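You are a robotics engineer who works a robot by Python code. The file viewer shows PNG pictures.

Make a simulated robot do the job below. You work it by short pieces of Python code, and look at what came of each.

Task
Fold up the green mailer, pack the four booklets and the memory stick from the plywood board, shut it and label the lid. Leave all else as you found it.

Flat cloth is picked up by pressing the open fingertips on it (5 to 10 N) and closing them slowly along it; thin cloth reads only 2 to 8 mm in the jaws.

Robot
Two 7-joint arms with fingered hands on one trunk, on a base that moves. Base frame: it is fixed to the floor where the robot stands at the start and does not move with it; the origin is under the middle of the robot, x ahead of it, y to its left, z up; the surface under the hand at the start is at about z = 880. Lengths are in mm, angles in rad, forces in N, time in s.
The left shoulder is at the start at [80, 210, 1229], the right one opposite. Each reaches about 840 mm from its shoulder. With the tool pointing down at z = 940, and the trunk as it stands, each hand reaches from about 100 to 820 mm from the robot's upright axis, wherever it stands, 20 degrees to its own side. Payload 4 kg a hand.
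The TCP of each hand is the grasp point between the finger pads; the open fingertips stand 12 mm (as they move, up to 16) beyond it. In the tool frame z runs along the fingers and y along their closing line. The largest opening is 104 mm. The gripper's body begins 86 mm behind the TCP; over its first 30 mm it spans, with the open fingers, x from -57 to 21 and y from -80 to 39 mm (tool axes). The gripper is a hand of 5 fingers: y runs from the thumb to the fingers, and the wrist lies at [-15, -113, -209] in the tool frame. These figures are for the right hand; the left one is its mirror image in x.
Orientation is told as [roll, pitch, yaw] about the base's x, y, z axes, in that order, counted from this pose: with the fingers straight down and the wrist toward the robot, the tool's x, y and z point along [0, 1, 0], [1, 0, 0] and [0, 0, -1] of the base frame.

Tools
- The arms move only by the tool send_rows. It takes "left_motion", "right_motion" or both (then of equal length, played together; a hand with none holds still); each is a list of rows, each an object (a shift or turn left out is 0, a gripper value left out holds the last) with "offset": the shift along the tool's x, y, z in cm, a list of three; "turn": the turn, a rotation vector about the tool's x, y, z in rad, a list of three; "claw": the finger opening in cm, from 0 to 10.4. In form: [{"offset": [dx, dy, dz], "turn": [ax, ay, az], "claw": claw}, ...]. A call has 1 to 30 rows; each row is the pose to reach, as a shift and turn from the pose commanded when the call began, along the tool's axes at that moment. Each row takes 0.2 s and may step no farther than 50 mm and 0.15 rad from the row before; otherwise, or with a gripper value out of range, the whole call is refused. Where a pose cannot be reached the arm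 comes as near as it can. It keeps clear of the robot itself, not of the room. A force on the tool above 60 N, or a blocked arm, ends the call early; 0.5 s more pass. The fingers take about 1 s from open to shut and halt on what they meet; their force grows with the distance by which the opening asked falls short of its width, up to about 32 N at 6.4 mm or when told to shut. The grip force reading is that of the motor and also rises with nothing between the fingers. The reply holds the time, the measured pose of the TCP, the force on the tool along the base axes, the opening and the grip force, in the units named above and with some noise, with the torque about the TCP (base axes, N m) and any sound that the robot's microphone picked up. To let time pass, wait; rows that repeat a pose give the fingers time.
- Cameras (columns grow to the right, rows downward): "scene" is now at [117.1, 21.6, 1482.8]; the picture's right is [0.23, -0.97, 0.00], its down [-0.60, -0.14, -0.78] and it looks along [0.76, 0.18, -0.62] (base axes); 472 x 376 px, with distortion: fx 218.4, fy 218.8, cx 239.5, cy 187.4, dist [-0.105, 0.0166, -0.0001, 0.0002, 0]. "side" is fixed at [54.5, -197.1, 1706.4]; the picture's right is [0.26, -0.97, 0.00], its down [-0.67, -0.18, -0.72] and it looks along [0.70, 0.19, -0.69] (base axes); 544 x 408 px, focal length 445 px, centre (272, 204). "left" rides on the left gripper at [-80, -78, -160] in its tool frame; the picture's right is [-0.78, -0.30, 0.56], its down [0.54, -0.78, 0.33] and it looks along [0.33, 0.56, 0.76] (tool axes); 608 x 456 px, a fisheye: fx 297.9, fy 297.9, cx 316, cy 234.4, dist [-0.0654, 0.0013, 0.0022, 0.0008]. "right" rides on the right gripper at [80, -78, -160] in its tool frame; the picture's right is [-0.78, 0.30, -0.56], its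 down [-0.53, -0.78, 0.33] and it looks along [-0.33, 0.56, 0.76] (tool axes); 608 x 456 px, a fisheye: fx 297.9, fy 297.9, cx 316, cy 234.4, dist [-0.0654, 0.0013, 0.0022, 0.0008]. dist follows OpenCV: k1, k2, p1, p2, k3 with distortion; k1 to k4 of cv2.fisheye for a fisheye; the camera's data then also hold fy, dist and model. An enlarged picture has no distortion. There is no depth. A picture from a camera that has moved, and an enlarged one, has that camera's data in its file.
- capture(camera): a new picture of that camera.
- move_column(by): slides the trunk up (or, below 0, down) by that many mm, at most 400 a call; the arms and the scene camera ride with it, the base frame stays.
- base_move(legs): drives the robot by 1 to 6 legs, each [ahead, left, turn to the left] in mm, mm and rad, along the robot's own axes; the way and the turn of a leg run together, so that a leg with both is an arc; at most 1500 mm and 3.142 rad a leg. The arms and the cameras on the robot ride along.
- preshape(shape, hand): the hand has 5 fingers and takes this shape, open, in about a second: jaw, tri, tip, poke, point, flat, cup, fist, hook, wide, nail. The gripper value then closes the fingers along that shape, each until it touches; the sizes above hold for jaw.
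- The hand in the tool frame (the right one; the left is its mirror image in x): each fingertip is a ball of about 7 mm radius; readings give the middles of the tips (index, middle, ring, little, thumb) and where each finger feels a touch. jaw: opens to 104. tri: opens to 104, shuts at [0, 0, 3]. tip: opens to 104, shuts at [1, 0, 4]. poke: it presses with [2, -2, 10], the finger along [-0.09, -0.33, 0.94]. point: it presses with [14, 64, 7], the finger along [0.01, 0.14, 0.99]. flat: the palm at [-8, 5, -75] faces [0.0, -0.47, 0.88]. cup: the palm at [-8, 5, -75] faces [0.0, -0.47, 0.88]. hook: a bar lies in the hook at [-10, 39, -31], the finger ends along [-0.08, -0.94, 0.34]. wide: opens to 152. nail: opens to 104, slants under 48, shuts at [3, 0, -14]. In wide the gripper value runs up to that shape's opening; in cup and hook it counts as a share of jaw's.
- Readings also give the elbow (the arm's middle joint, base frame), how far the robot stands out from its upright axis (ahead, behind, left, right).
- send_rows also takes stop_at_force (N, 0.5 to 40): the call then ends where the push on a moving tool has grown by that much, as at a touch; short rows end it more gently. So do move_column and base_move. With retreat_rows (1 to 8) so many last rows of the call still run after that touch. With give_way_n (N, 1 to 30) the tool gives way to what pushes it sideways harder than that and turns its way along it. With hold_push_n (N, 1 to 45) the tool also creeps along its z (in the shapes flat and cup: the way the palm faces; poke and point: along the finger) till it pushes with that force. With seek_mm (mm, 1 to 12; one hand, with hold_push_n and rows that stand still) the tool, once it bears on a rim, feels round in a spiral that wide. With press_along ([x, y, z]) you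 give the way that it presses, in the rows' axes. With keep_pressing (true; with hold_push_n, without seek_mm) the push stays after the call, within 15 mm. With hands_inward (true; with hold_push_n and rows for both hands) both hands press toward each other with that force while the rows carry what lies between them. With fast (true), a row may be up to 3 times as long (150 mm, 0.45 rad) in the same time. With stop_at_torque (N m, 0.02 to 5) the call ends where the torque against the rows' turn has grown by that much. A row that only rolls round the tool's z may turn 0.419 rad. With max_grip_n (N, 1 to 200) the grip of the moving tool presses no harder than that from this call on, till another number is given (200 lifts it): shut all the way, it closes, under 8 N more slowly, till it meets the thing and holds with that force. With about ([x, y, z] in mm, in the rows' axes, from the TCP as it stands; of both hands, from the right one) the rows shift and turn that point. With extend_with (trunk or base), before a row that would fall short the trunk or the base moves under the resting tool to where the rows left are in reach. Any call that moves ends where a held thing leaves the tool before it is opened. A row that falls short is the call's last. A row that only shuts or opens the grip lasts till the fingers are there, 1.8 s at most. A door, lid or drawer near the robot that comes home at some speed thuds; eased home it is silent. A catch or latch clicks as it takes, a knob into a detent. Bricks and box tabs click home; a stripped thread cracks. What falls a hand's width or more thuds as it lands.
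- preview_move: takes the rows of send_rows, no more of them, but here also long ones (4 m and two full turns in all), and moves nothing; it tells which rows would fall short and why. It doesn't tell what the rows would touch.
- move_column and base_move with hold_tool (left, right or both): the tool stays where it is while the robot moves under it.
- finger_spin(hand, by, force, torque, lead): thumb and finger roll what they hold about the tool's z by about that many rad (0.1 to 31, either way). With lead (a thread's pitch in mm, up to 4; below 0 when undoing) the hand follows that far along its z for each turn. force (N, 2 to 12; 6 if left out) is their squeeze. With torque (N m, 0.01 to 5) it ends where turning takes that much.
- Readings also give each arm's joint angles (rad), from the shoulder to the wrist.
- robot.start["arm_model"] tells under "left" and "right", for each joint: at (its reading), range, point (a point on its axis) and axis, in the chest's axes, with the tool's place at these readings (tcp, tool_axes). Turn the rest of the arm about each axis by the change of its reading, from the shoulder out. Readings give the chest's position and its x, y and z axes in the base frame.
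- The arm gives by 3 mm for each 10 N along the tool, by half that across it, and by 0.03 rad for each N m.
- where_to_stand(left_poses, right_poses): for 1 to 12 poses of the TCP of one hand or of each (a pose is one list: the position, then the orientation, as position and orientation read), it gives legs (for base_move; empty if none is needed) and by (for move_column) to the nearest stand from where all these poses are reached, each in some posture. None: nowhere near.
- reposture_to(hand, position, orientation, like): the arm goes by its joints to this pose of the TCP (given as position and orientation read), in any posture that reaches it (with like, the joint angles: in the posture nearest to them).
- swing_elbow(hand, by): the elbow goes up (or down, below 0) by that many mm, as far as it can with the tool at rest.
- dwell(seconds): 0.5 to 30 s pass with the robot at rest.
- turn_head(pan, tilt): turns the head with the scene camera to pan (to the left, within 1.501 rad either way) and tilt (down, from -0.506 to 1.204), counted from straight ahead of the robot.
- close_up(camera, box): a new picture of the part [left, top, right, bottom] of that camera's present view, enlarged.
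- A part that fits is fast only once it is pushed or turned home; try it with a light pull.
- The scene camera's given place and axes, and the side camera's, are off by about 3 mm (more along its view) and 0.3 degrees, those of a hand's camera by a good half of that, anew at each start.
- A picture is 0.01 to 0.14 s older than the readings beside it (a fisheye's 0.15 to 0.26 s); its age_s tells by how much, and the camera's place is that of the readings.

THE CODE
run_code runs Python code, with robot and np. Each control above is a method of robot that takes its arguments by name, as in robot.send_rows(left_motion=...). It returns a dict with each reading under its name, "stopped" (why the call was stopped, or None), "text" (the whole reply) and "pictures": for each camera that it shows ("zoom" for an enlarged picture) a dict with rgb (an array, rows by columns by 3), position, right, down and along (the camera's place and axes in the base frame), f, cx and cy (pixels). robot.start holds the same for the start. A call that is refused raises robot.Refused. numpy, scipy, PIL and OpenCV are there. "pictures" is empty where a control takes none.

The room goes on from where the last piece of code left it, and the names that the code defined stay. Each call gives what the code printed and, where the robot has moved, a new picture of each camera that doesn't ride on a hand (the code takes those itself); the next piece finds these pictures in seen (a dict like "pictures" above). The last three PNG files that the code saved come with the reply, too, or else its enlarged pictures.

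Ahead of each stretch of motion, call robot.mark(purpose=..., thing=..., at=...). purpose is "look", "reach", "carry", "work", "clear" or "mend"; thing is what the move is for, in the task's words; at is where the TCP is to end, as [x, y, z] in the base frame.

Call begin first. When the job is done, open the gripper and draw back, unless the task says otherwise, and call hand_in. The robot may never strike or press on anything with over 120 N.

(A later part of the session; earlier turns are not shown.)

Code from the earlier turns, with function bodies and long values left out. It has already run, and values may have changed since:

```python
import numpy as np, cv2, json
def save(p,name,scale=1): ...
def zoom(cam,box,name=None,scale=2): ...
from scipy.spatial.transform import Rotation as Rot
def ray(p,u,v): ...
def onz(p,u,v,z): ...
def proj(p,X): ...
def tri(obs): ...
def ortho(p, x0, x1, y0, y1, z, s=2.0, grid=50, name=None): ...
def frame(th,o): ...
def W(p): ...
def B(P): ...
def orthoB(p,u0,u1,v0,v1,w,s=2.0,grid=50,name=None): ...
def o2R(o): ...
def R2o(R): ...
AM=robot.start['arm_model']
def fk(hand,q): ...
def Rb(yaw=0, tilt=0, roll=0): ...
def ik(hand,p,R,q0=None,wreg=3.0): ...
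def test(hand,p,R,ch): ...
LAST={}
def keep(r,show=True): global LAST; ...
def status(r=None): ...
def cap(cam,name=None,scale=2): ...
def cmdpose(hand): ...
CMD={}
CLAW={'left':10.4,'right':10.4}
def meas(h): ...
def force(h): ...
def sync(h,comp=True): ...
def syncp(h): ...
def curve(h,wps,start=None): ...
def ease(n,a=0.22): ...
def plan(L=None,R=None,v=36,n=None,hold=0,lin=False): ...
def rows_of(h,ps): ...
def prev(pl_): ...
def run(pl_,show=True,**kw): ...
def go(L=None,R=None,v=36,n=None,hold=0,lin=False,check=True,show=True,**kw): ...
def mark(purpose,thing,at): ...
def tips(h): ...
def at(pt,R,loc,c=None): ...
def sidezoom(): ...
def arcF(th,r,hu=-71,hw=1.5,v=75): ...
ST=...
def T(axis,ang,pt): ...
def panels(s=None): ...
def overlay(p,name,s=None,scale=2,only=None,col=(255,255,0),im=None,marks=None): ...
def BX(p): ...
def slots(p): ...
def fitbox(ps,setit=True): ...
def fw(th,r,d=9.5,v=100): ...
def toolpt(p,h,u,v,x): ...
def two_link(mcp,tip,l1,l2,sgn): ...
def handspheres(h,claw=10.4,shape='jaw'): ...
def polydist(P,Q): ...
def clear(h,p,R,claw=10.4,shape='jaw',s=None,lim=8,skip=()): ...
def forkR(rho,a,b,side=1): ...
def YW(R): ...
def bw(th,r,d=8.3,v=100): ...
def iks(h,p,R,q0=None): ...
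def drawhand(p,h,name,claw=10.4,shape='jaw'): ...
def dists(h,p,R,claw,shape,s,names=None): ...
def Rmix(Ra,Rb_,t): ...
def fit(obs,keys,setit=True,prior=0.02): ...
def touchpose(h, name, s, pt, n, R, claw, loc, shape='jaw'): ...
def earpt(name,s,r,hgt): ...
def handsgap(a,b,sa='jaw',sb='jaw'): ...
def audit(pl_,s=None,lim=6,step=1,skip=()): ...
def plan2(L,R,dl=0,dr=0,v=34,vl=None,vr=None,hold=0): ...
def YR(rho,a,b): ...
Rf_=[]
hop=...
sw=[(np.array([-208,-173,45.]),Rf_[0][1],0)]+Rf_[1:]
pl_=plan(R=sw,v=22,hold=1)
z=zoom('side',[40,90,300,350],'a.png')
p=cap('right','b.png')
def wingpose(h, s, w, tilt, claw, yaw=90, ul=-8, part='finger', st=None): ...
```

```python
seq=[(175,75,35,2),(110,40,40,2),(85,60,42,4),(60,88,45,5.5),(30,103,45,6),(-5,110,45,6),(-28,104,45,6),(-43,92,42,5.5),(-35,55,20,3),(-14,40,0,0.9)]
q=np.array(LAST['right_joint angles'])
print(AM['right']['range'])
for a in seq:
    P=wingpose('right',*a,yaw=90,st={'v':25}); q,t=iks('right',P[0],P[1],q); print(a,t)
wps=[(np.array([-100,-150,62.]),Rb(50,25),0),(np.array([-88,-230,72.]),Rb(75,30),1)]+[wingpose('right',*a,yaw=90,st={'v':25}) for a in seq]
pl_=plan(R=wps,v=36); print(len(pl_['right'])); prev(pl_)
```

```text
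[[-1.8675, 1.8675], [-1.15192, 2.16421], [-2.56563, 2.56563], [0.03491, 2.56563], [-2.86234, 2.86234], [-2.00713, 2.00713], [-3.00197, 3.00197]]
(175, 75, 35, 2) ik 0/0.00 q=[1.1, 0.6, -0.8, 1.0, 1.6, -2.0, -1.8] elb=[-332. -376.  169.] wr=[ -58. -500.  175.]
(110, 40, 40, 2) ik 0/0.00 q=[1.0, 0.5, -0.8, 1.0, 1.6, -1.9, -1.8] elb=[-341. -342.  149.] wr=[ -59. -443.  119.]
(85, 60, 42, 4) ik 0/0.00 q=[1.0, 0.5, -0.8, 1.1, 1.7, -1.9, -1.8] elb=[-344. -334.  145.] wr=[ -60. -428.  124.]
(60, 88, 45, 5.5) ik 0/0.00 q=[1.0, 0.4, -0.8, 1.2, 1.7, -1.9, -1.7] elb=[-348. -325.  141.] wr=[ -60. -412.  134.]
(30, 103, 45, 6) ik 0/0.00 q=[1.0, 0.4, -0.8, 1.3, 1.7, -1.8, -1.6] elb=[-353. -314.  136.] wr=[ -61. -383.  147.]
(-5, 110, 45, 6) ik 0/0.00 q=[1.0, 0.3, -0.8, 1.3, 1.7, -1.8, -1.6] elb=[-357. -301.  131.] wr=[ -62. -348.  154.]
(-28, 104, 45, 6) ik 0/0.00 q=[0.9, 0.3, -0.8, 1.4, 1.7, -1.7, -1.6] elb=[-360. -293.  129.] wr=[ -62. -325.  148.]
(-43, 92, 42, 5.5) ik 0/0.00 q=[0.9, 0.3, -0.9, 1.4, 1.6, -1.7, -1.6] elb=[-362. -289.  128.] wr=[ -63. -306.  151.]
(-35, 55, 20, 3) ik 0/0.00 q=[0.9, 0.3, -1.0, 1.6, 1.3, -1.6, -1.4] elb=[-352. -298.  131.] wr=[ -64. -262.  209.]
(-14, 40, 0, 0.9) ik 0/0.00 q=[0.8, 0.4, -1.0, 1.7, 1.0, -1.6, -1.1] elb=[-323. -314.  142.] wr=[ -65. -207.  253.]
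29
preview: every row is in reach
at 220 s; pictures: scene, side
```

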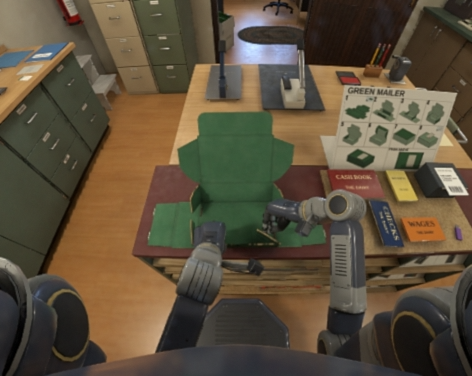

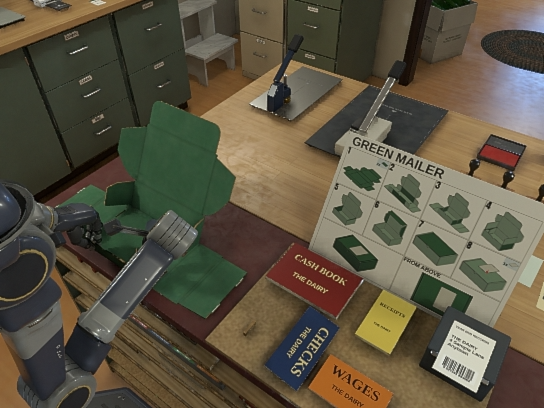

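```python
pL0,RL0=meas('left'); RL0=Rb(1,6)
def Rx(d): return Rot.from_euler('x',d,degrees=True).as_matrix()
def Ry(d): return Rot.from_euler('y',d,degrees=True).as_matrix()
def Rz(d): return Rot.from_euler('z',d,degrees=True).as_matrix()
piv=np.array([0,283.,0])
pLup=piv+Rx(-13)@(pL0-piv)+[0,16,4]; RLup=Rx(-13)@Ry(-7)@RL0
print(pL0,pLup)
Rw=[(np.array([-102,-150,62.]),Rb(52,25),0),(np.array([-88,-230,70.]),Rb(72,30),1),wingpose('right',182,72,35,2,yaw=85,st={'v':25})]
pl_=plan2([(pLup,RLup,0)],Rw,dl=6,vl=16,vr=34,hold=1)
print(len(pl_['left']),[np.round(p[0][1]) for p in pl_['right']],[np.round(p[0][2]) for p in pl_['left']])
audit({'right':pl_['right']},lim=6)
if prev(pl_):
    mark('reach','right side wall of the mailer',Rw[-1][0])
    r=run(pl_)
    z=zoom('side',[40,60,330,350],'a.png')
    p=cap('right','b.png')
```

```text
[-162.4   51.2   48.7] [-162.4   84.1  103.6]
14 [np.float64(-87.0), np.float64(-92.0), np.float64(-101.0), np.float64(-113.0), np.float64(-128.0), np.float64(-145.0), np.float64(-164.0), np.float64(-189.0), np.float64(-216.0), np.float64(-243.0), np.float64(-268.0), np.float64(-285.0), np.float64(-295.0), np.float64(-295.0)] [np.float64(43.0), np.float64(43.0), np.float64(43.0), np.float64(43.0), np.float64(43.0), np.float64(43.0), np.float64(49.0), np.float64(61.0), np.float64(73.0), np.float64(85.0), np.float64(98.0), np.float64(104.0), np.float64(104.0), np.float64(104.0)]
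0 gap 70 R[-124.  -87.   55.]: t1:eFR=4 t2:eFR=6
1 gap 65 R[-121.  -92.   56.]: t1:eFR=-0 t2:eFR=1
2 gap 69 R[-117. -101.   57.]: t1:eFR=-9 t2:eFR=-7 lT:eFR=3 l3:eFR=4
3 gap 83 R[-112. -113.   58.]: t2:eFR=-10 t1:eFR=-2 tT:eFR=0 rT:eFR=1 r3:eFR=1
4 gap 103 R[-108. -128.   60.]: t2:eFR=-6 tT:eFR=-6 mT:eFR=-4 m3:eFR=-3 rT:eFR=3 r3:eFR=3 iT:eFR=4 i3:eFR=4
5 gap 126 R[-103. -145.   61.]: iT:eFR=-6 i3:eFR=-5 i2:eFR=-0 mT:eFR=2 m3:eFR=2 m2:eFR=5
preview: every row is in reach
preview: every row is in reach
t=223.8 stopped=None
 L p=[-163.9   80.7  104.4] rpy=[-13.1 -12.3   4. ] F=[-0.  -0.5 -0.4] w=0.0 g=32.3 q=[0.19, -0.77, -0.52, 2.41, -0.34, -0.82, 0.27] elb=[-615.  170.  216.]
 R p=[ -78.7 -295.6   66.1] rpy=[  0.3 -35.2  86. ] F=[-0.9  0.3  0.6] w=19.8 g=0.1 q=[1.13, 0.58, -0.68, 1.07, 1.57, -2.02, -1.75] elb=[-341. -362.  163.]
  * left_touch: [[-5.6, -2.2, 2.9], [9.5, -2.5, 4.1], [27.4, -5.6, -0.8], [41.2, -4.6, -12.3], [-0.8, -5.5, 1.8]]
  * left joints allow a turn about the tool's z of: [1.745, -0.175]
  * right joints allow a turn about the tool's z of: [2.967, -1.396]
at 224 s; pictures: scene, side, a.png, b.png
```

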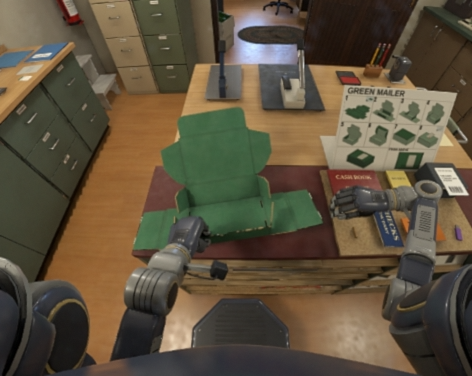

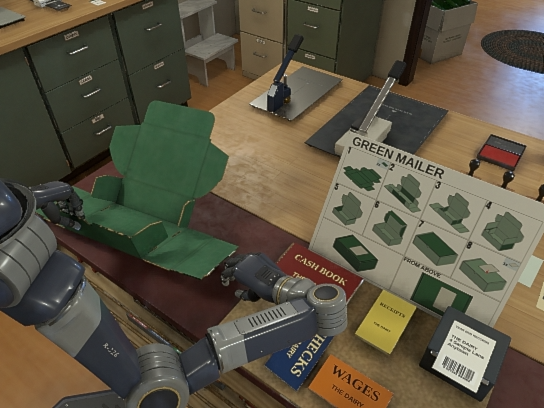

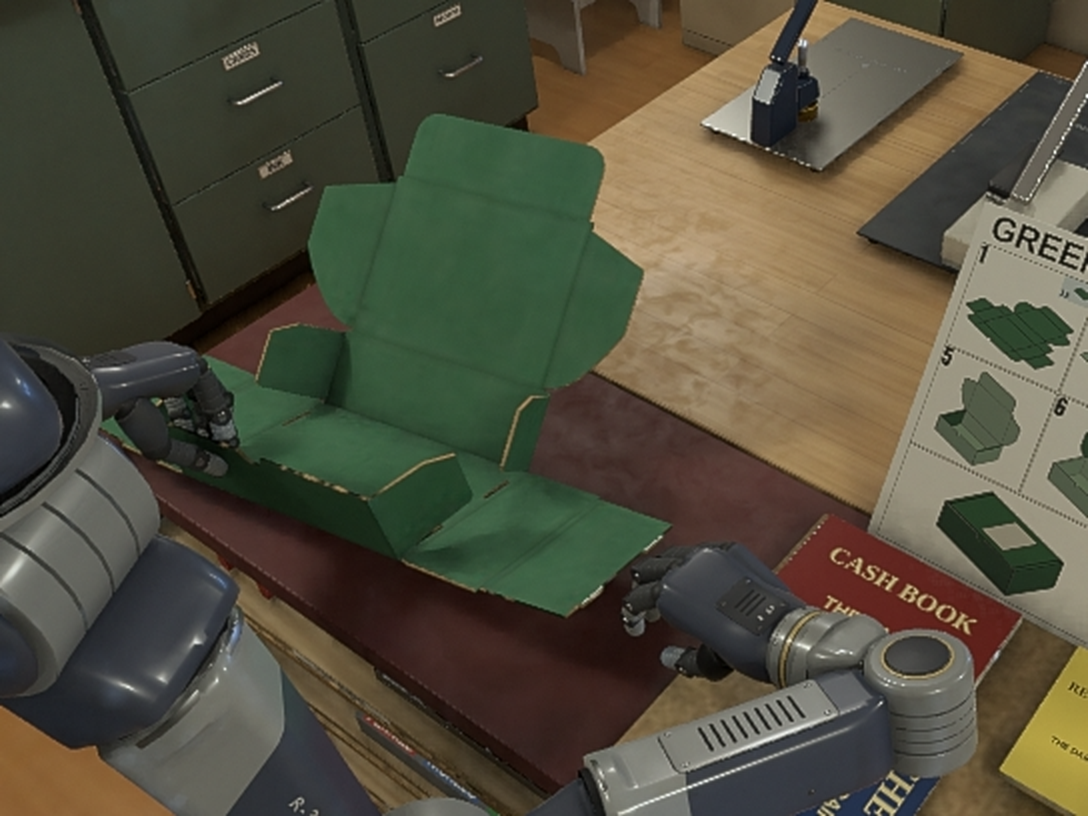

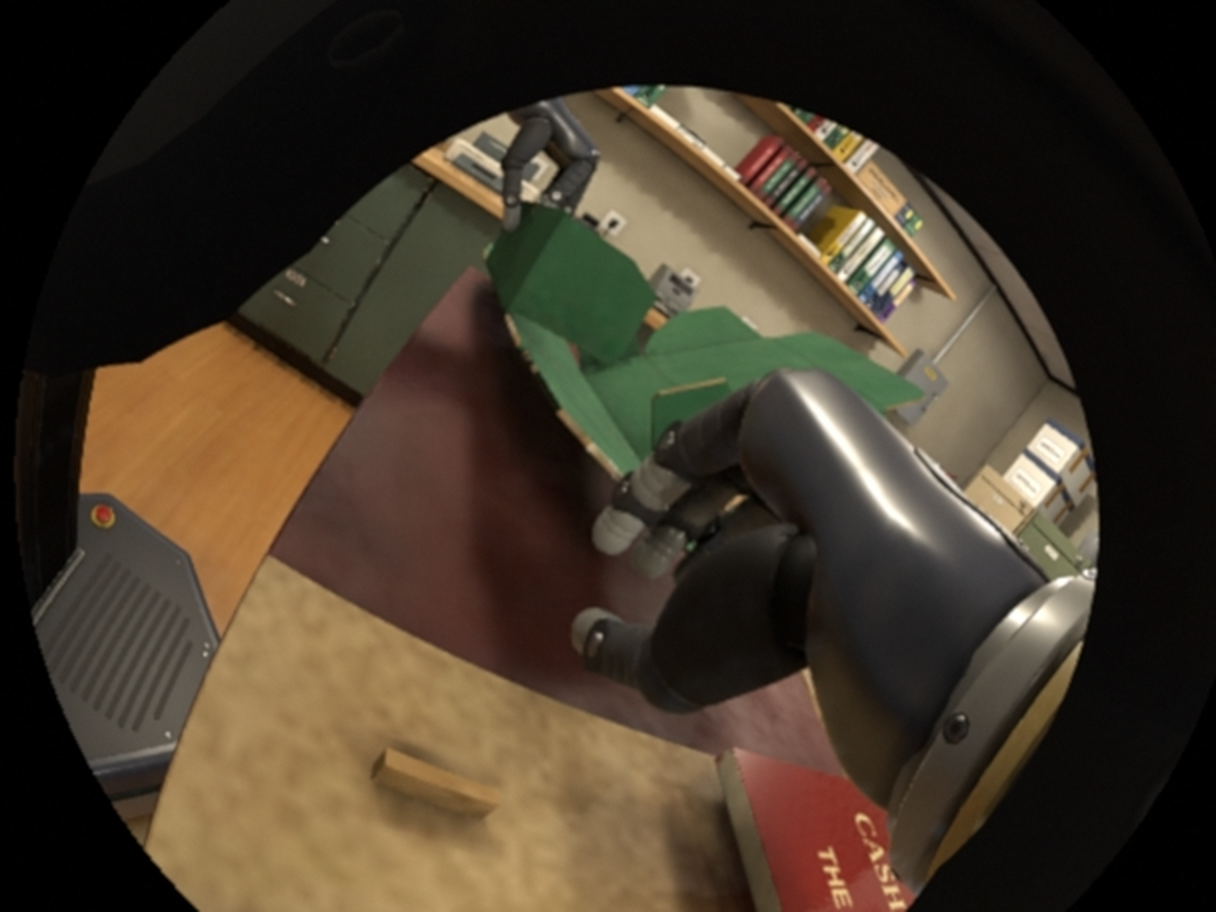

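```python
ST0=dict(ST)
ST.update(v=35,w=50,roll=-13,pitch=5)
obs=[(z,'iR',1,567,615),(z,'iR',10,671,525),(z,'sR',0,402,557),(z,'sR',3,528,470),(z,'F',1,367,498),(z,'B',3,328,402),(z,'B',2,347,334),(z,'B',1,547,396),(z,'lid',1,593,222),(z,'lid',2,400,178),(p,'iR',1,560,412),(p,'sR',0,508,316),(p,'F',1,553,208)]
fit(obs,['u','v','w','roll','pitch','yaw','F','Bk','sR','lid'])
print(ST)
overlay(z,'a.png');overlay(p,'b.png')
PP=panels();print(np.round(PP['iR']),np.round(PP['base']),np.round(PP['iL'][[1,10]]))
```

```text
{'u': -79.3, 'v': 42.6, 'w': 29.4, 'roll': -6.0, 'pitch': 16.5, 'yaw': 6.1, 'F': 63.1, 'Bk': 63.5, 'sR': 0.3, 'lid': -4.0} err [1.8 0.5 0.1 3.  3.9 2.  4.4 4.6 2.2 1.  1.1 1.5 4.1]
{'u': np.float64(-79.31803240738822), 'v': np.float64(42.61309712112739), 'yaw': np.float64(6.123880777183255), 'pitch': np.float64(16.530909483867525), 'roll': np.float64(-5.955368493488368), 'w': np.float64(29.375231775385924), 'F': np.float64(63.14968911490701), 'Bk': np.float64(63.545607342331934), 'lid': np.float64(-4.023486299209734), 'tuck': 0, 'eFL': 75, 'eFR': 74, 'eBL': 72, 'eBR': 72, 'sL': 0, 'sR': np.float64(0.3043831620538059), 'pL': 0, 'pR': 0, 'iL': 0, 'iR': 0, 'dL': np.float64(27.953941547080895), 'dR': 0}
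[[-124. -164.   73.]
 [-112. -234.   80.]
 [ -95. -232.   74.]
 [ -93. -236.   75.]
 [ -69. -233.   67.]
 [ -69. -229.   67.]
 [ -15. -224.   51.]
 [ -14. -227.   51.]
 [  10. -225.   44.]
 [  10. -221.   43.]
 [  27. -219.   38.]
 [  21. -149.   30.]] [[-138.  -85.   65.]
 [  12.  -69.   20.]
 [ -20.  170.   -4.]
 [-171.  154.   41.]] [[-186.  304.   24.]
 [ -47.  319.  -17.]]
at 224 s; pictures: a.png, b.png
```

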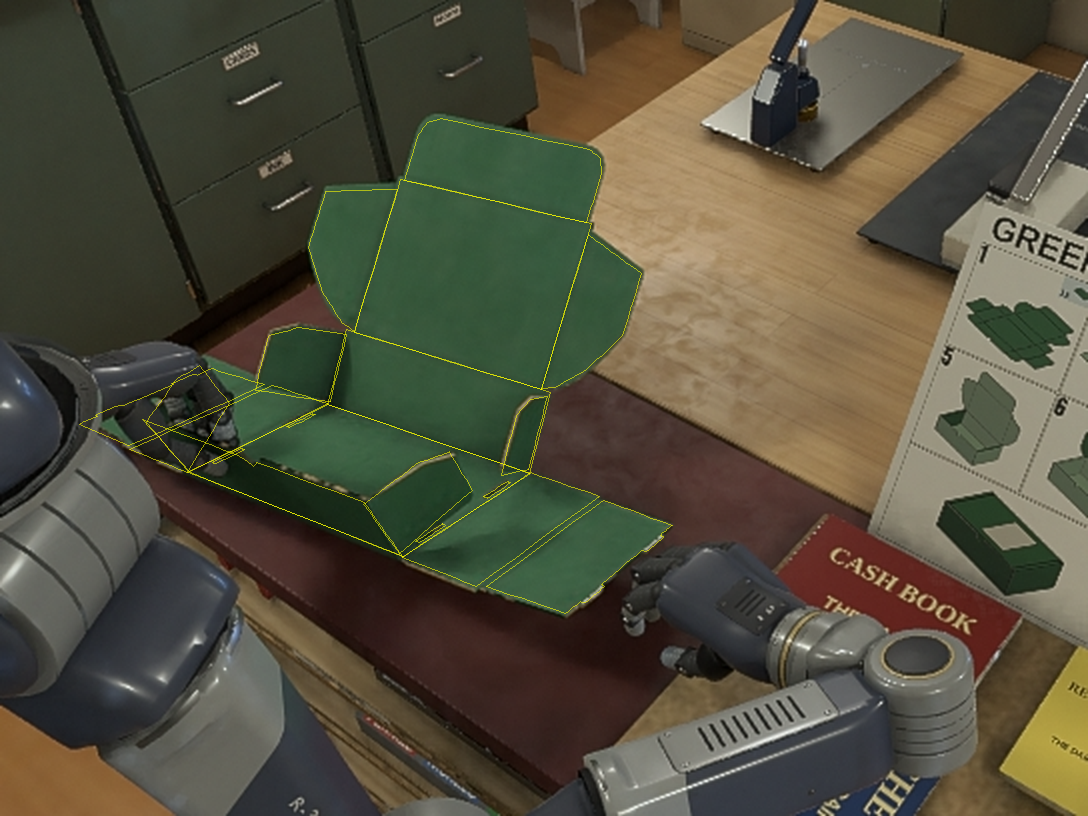

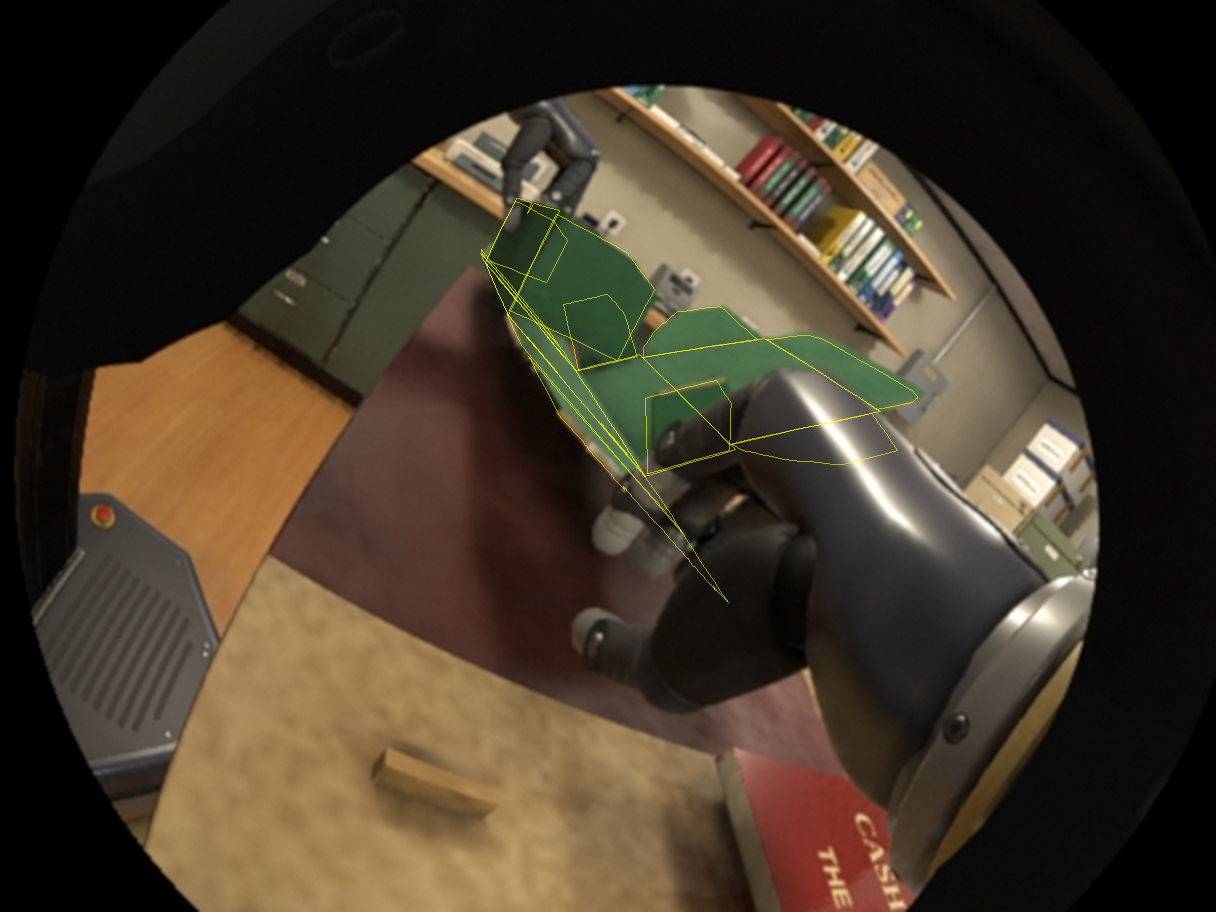

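```python
pLup2=pLup+[8,4,34]; RLup2=Rx(-4)@Ry(-7)@RLup
S2={'v':35,'yaw':1.3,'u':-77}
Rw=[wingpose('right',168,36,40,1.2,yaw=87,ul=-15,st=S2)]
print(Rw[0][0])
pl_=plan2([(pLup2,RLup2,0)],Rw,vl=14,vr=14,hold=1)
if prev(pl_):
    mark('reach','right side wall of the mailer',Rw[-1][0])
    r=run(pl_)
    z=zoom('side',[40,60,330,350],'a.png')
    p=cap('right','b.png')
```

```text
[ -85.8 -267.3   30.7]
preview: every row is in reach
t=226.3 stopped=None
 L p=[-156.8   85.9  136.9] rpy=[-18.3 -19.1   5.6] F=[-0.7 -0.8 -0.6] w=0.0 g=32.0 q=[0.1, -0.83, -0.4, 2.48, -0.22, -0.66, 0.26] elb=[-628.  187.  232.]
 R p=[ -88.1 -269.8   31.5] rpy=[  0.4 -39.8  88.2] F=[ 0.6 -0.5 -0.9] w=13.2 g=0.0 q=[1.17, 0.57, -0.87, 0.97, 1.67, -1.95, -1.88] elb=[-348. -362.  158.]
  * left_touch: [[-7.1, -1.2, 2.8], [10.8, -3.0, 2.2], [26.8, -5.8, -0.2], [41.7, -4.3, -14.8], [0.5, -4.8, 2.7]]
  * left joints allow a turn about the tool's z of: [2.094, -0.175]
  * right joints allow a turn about the tool's z of: [4.538, -1.222]
at 226 s; pictures: scene, side, a.png, b.png
```

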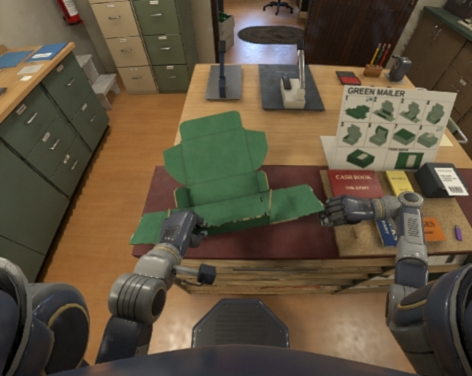

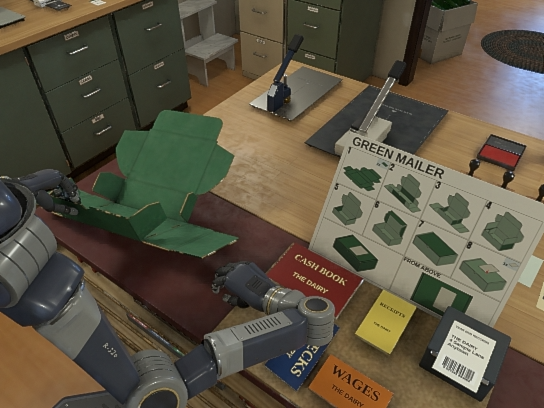

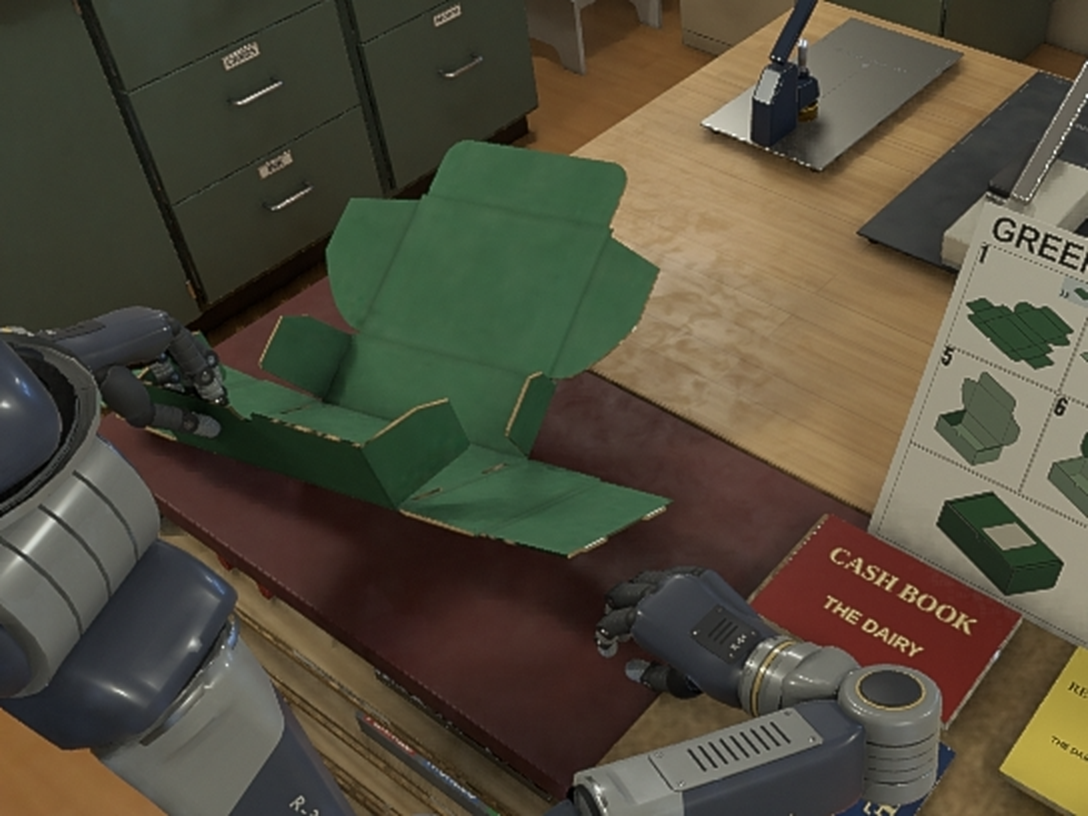

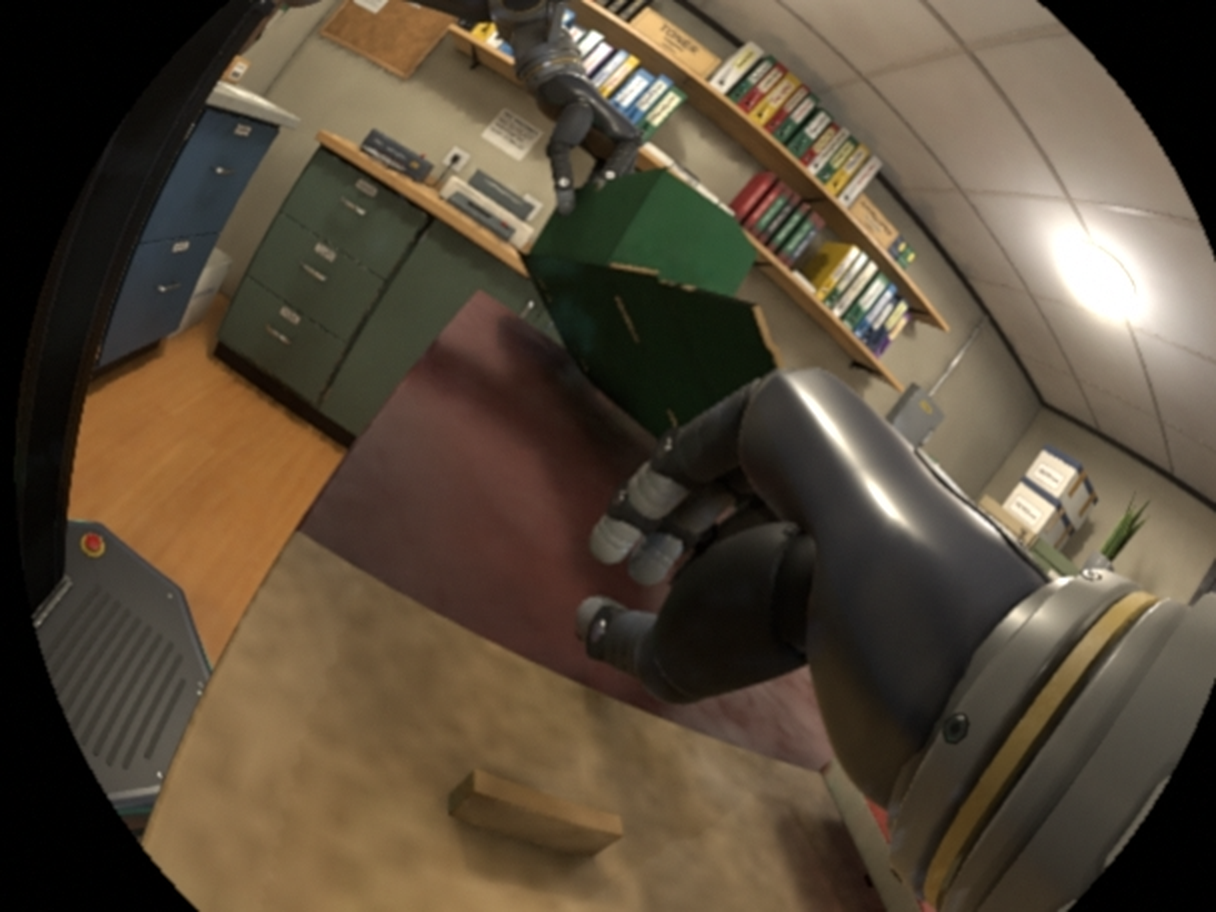

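```python
obs=[(z,'iR',1,570,556),(z,'iR',10,671,501),(z,'sR',0,397,509),(z,'sR',3,528,457),(z,'F',1,362,445),(z,'B',3,322,398),(z,'B',2,354,337),(z,'B',1,557,378),(z,'lid',1,612,230),(z,'lid',2,425,195),(p,'iR',1,755,303),(p,'sR',0,608,264),(p,'F',1,665,169),(p,'F',6,524,256)]
fit(obs,['u','v','w','roll','pitch','yaw','F','Bk','sR','lid'])
overlay(z,'a.png');overlay(p,'b.png')
PP=panels();print(np.round(PP['iR']),np.round(PP['base']),np.round(PP['iL'][[1,10]]))
for s in (150,135,120,105,90):
    for ul in (-15,-30):
        P=wingpose('right',s,34,40,1.2,yaw=87,ul=ul,st=S2); print(s,ul,np.round(P[0]),clear('right',*P,lim=15))
```

```text
{'u': -76.1, 'v': 43.3, 'w': 55.6, 'roll': -9.1, 'pitch': 26.6, 'yaw': 5.4, 'F': 57.3, 'Bk': 55.9, 'sR': 0.0, 'lid': -0.2} err [1.9 2.2 1.7 0.5 1.3 3.3 4.8 2.5 1.4 1.7 2.9 2.4 1.2 1.6]
[[-111. -160.  120.]
 [ -96. -229.  128.]
 [ -80. -228.  120.]
 [ -79. -232.  120.]
 [ -56. -230.  109.]
 [ -56. -226.  108.]
 [  -6. -221.   83.]
 [  -5. -225.   83.]
 [  17. -223.   72.]
 [  18. -219.   71.]
 [  34. -217.   63.]
 [  25. -147.   52.]] [[-127.  -82.  110.]
 [  14.  -69.   39.]
 [ -26.  169.    5.]
 [-166.  155.   75.]] [[-186.  304.   51.]
 [ -56.  316.  -14.]]
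150 -15 [ -86. -249.   29.] t2:table=10 tT:table=10
150 -30 [-101. -250.   29.] t2:table=10 tT:table=10
135 -15 [ -87. -234.   29.] t2:table=10 tT:table=10 r1:iR=13
135 -30 [-102. -235.   29.] t2:table=10 tT:table=10
120 -15 [ -87. -219.   29.] r1:iR=3 l1:iR=7 m1:iR=7 l2:iR=7 t2:table=10 palm:iR=10 tT:table=10 r2:iR=14
120 -30 [-102. -220.   29.] r1:iR=9 t2:table=10 l1:iR=10 tT:table=10 palm:iR=11 m1:iR=13 l2:iR=14
105 -15 [ -87. -204.   29.] r1:iR=-5 palm:iR=-4 l1:iR=-1 m1:iR=-1 l2:iR=4 t2:table=10 tT:table=10 i1:iR=10 r2:iR=11
105 -30 [-102. -205.   29.] palm:iR=-3 r1:iR=-0 l1:iR=0 m1:iR=6 t2:table=10 tT:table=10 l2:iR=11
90 -15 [ -88. -189.   29.] palm:iR=-15 l1:iR=-10 r1:iR=-10 m1:iR=-4 l2:iR=2 i1:iR=7 r2:iR=8 t2:table=10 tT:table=10
90 -30 [-103. -190.   29.] palm:iR=-12 l1:iR=-9 r1:iR=-3 m1:iR=3 l2:iR=8 t2:table=10 tT:table=10 i1:iR=14 r2:iR=14
at 226 s; pictures: a.png, b.png
```

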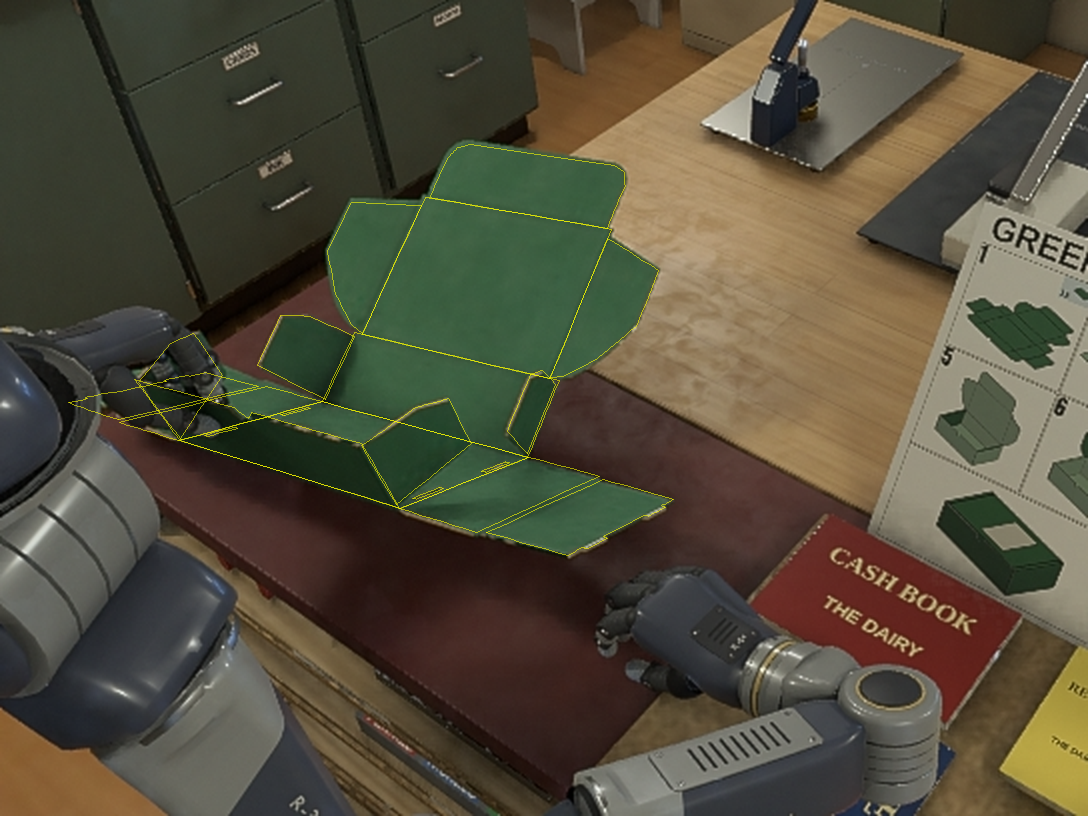

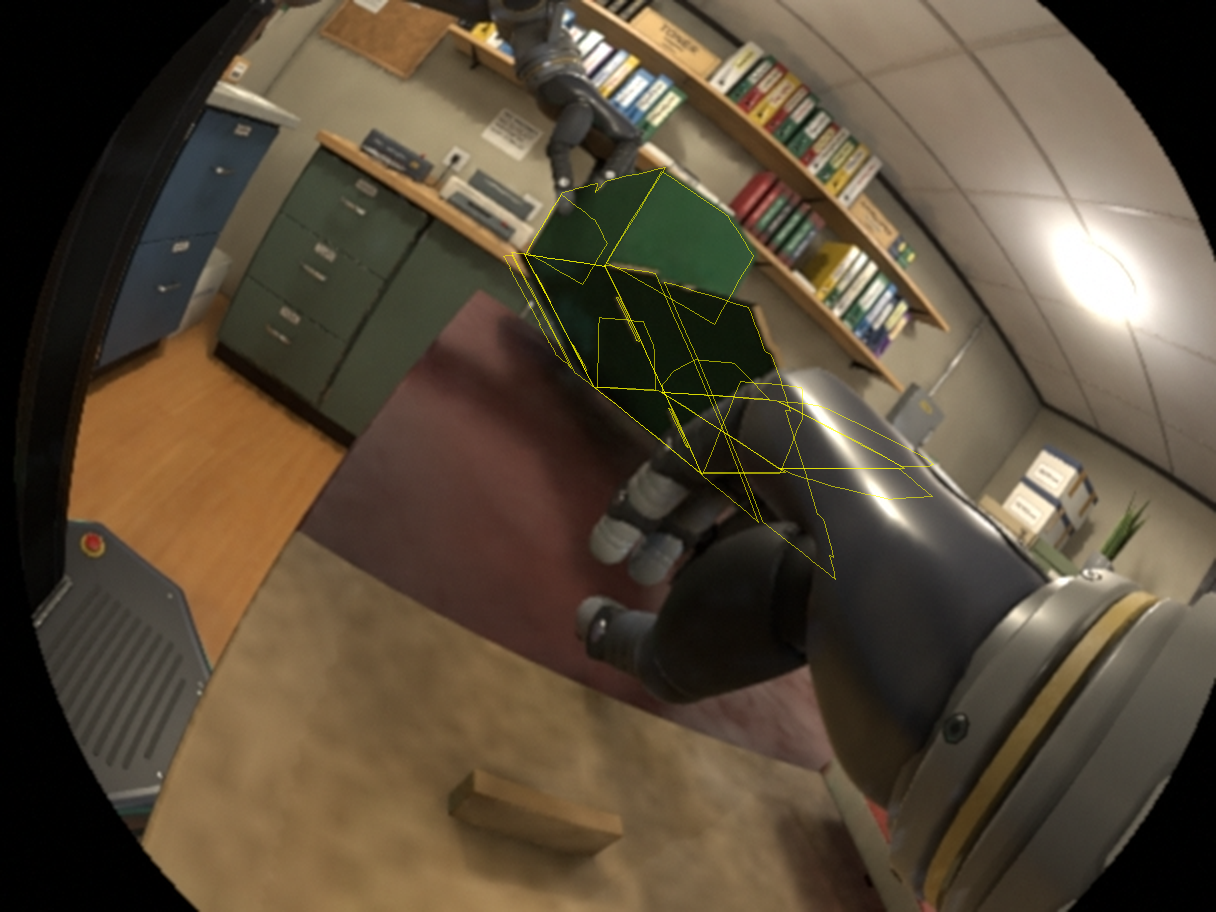

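```python
S2={'v':30,'yaw':1.3,'u':-77}
Rw=[wingpose('right',125,34,40,1.2,yaw=88,ul=-26,st=S2),wingpose('right',90,36,40,1.2,yaw=90,ul=-24,st=S2)]
pLdn=np.array([-162,76,50.]); RLdn=Rb(1,4)
Lw=[(pLup+[2,-2,0],RLup,0),(pLdn,RLdn,0)]
pl_=plan2(Lw,Rw,dl=4,vl=15,vr=14,hold=0)
print([np.round(p[0][1]) for p in pl_['right']],[np.round(p[0][2]) for p in pl_['left']])
if prev(pl_):
    mark('work','right side wall of the mailer',Rw[-1][0])
    r=run(pl_)
    z=zoom('side',[40,60,330,350],'a.png')
    p=cap('right','b.png'); pl=cap('left','c.png')
```

```text
[np.float64(-262.0), np.float64(-250.0), np.float64(-238.0), np.float64(-226.0), np.float64(-213.0), np.float64(-200.0), np.float64(-195.0), np.float64(-195.0), np.float64(-195.0), np.float64(-195.0), np.float64(-195.0), np.float64(-195.0), np.float64(-195.0), np.float64(-195.0)] [np.float64(138.0), np.float64(138.0), np.float64(138.0), np.float64(138.0), np.float64(133.0), np.float64(123.0), np.float64(111.0), np.float64(100.0), np.float64(89.0), np.float64(79.0), np.float64(69.0), np.float64(60.0), np.float64(53.0), np.float64(50.0)]
preview: every row is in reach
t=229.6 stopped=None
 L p=[-162.2   73.4   52.7] rpy=[-0.2 -4.1  1.1] F=[-0.4 -0.6  4.7] w=0.0 g=31.9 q=[0.32, -0.62, -0.77, 2.23, -0.63, -1.05, 0.32] elb=[-580.  158.  182.]
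 R p=[ -95.7 -195.2   30.8] rpy=[  0.2 -40.2  91.1] F=[-0.1 -0.6 -1.3] w=13.3 g=0.1 q=[1.17, 0.42, -0.93, 1.16, 1.62, -1.87, -1.79] elb=[-363. -327.  143.]
  * left_touch: [[-6.7, -1.4, 3.9], [12.1, -5.0, 3.0], [25.9, -6.8, -1.4], None, [-0.2, -6.2, 2.4]]
  * right_touch: [None, [-9.9, 50.2, -30.9], None, None, None]
  * left joints allow a turn about the tool's z of: [1.92, -0.175]
  * right joints allow a turn about the tool's z of: [2.793, -1.396]
at 230 s; pictures: scene, side, a.png, b.png, c.png
```

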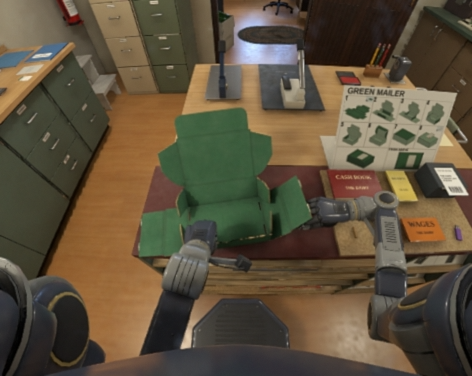

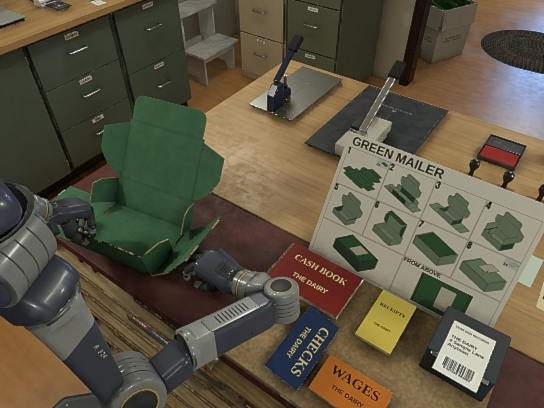

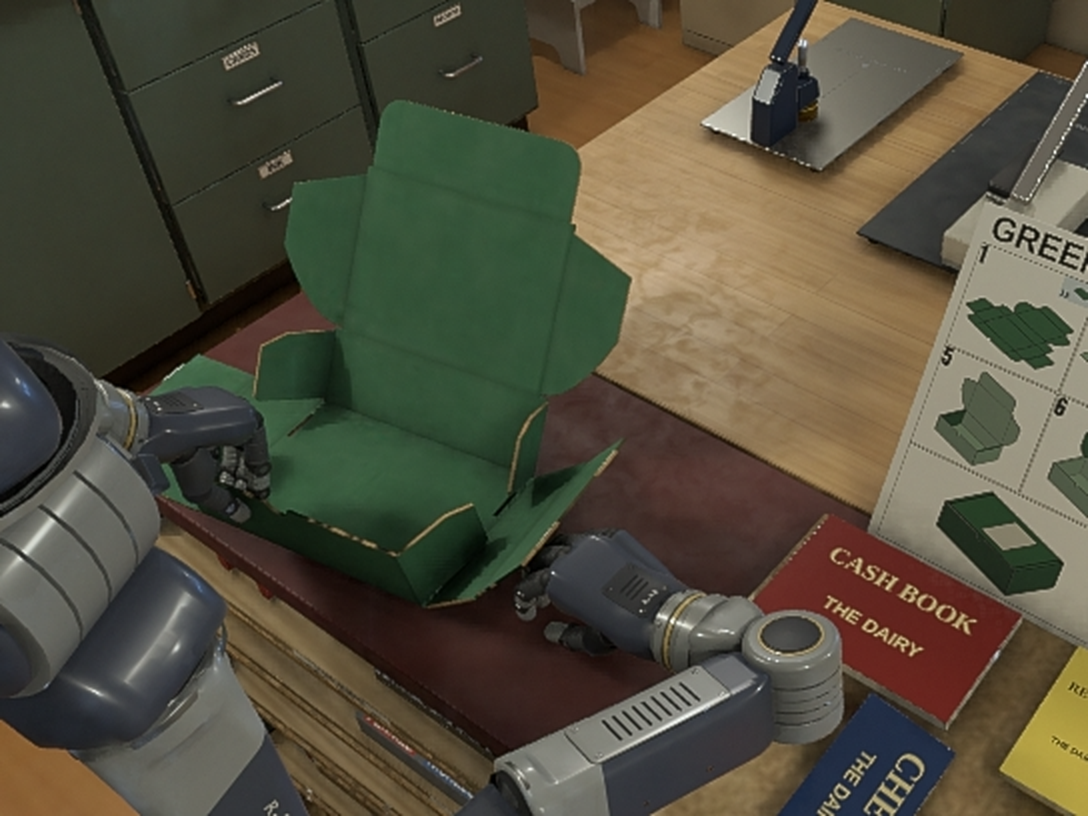

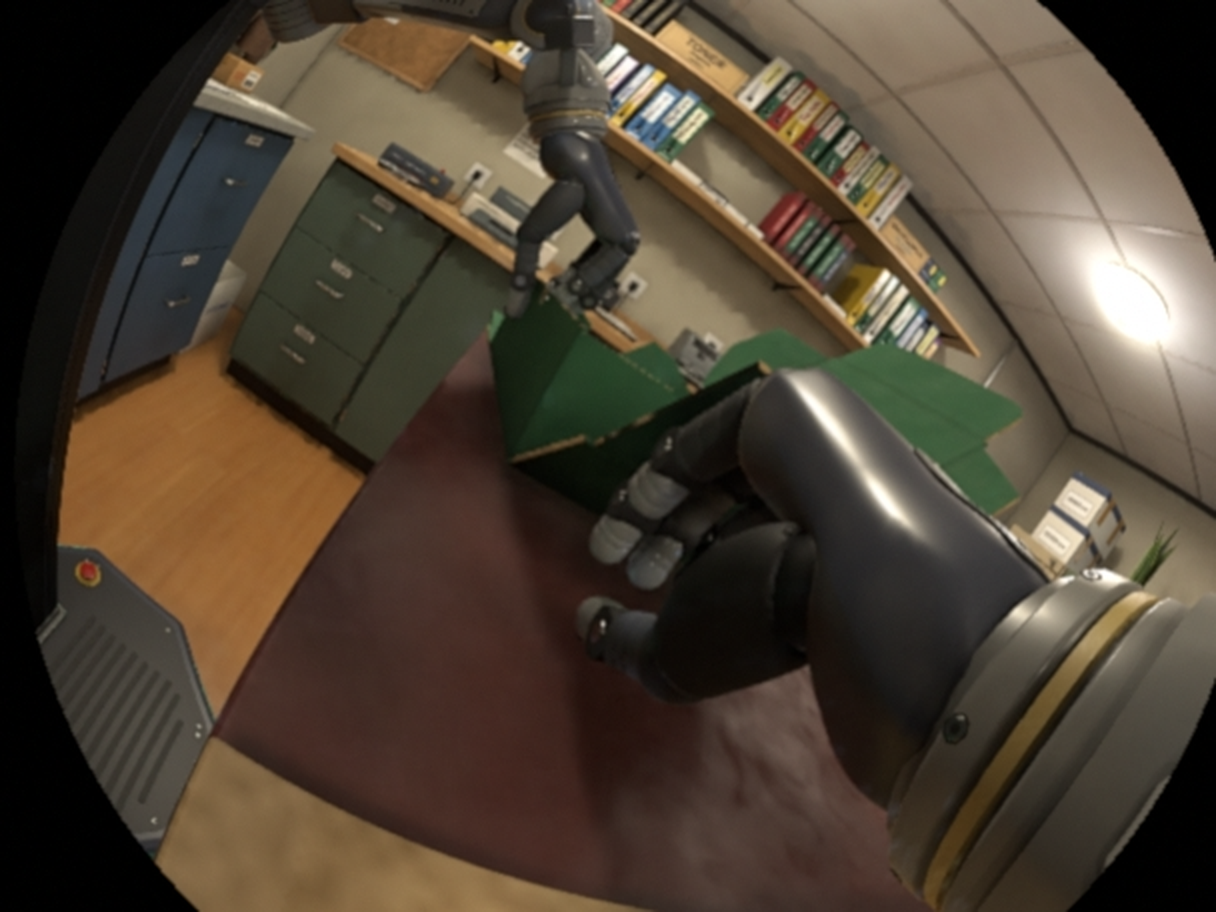

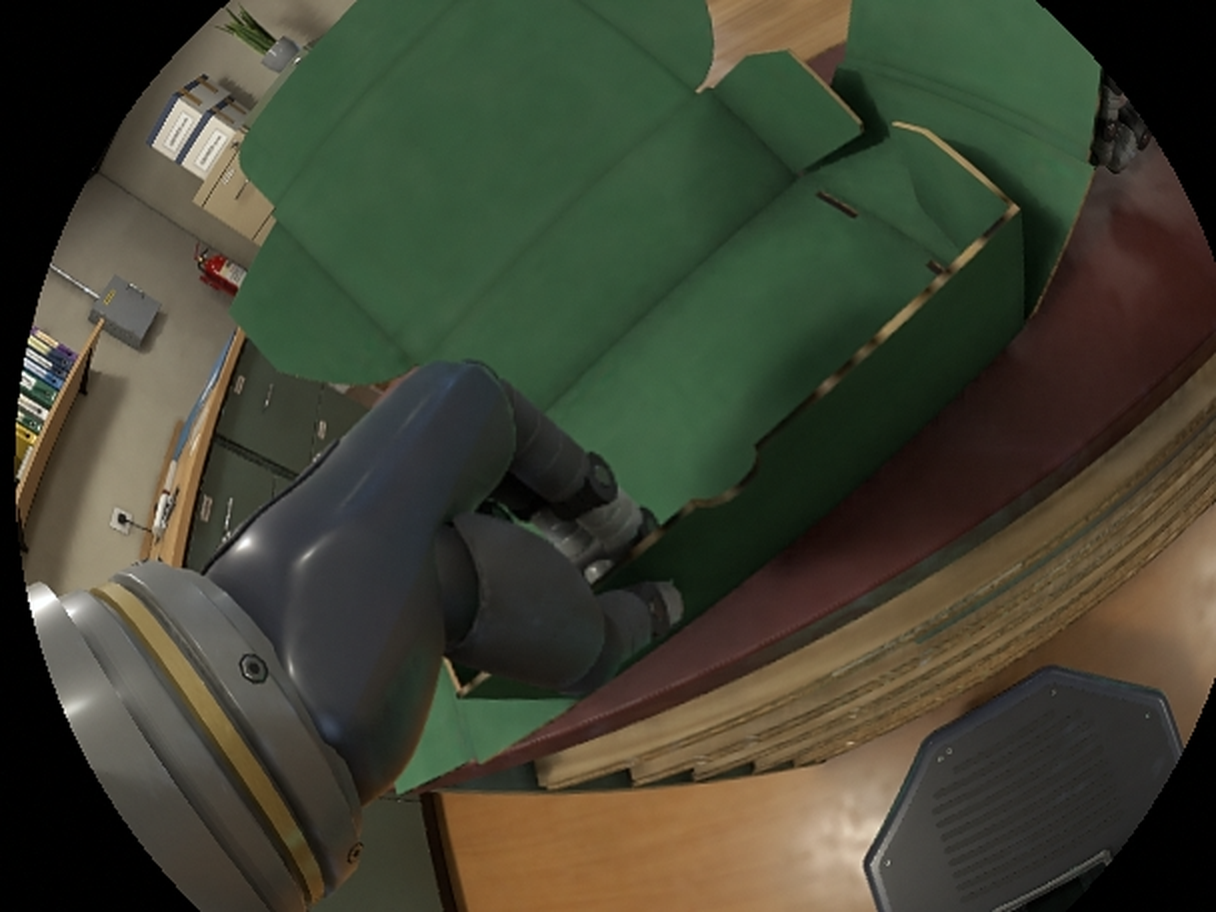

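```python
ST.update(u=-85,v=38,w=3,roll=0,pitch=0,yaw=8,F=78,Bk=64,sR=36,pR=3,iR=3)
obs=[(z,'iR',10,621,440),(z,'sR',0,424,604),(z,'sR',1,472,601),(z,'F',1,397,555),(z,'B',3,325,400),(z,'B',2,336,331),(z,'B',1,547,402),(z,'lid',1,574,224),(z,'lid',2,370,170),(p,'iR',1,763,366),(p,'sR',0,511,460),(p,'sR',1,583,440),(p,'F',1,586,326),(pl,'F',1,1017,208),(pl,'F',0,1028,318),(pl,'B',0,800,175),(pl,'B',1,712,88),(pl,'sR',1,1092,165),(pl,'F',5,462,693)]
fit(obs,['u','v','w','roll','pitch','yaw','F','Bk','sR','iR','lid'])
overlay(z,'a.png');overlay(pl,'c.png')
PP=panels();print(np.round(PP['iR']),np.round(PP['base']),np.round(PP['iL'][[1,10]]))
```

```text
{'u': -77.2, 'v': 39.8, 'w': 1.1, 'roll': -2.3, 'pitch': 0.7, 'yaw': 9.4, 'F': 83.1, 'Bk': 60.8, 'sR': 34.2, 'iR': 12.6, 'lid': -5.4} err [6.9 1.1 5.4 3.2 2.6 3.  3.  1.1 0.5 2.8 2.6 1.  1.  1.7 3.4 3.9 1.  2.2 2.2]
[[-121. -156.   57.]
 [-110. -198.  113.]
 [ -93. -195.  112.]
 [ -91. -198.  115.]
 [ -67. -194.  115.]
 [ -66. -191.  112.]
 [ -11. -182.  111.]
 [  -9. -184.  114.]
 [  15. -180.  114.]
 [  16. -177.  111.]
 [  34. -174.  111.]
 [  29. -131.   55.]] [[-135.  -93.    8.]
 [  21.  -67.    7.]
 [ -19.  172.   -3.]
 [-175.  147.   -1.]] [[-194.  297.   -7.]
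 [ -50.  321.   -9.]]
at 230 s; pictures: a.png, c.png
```

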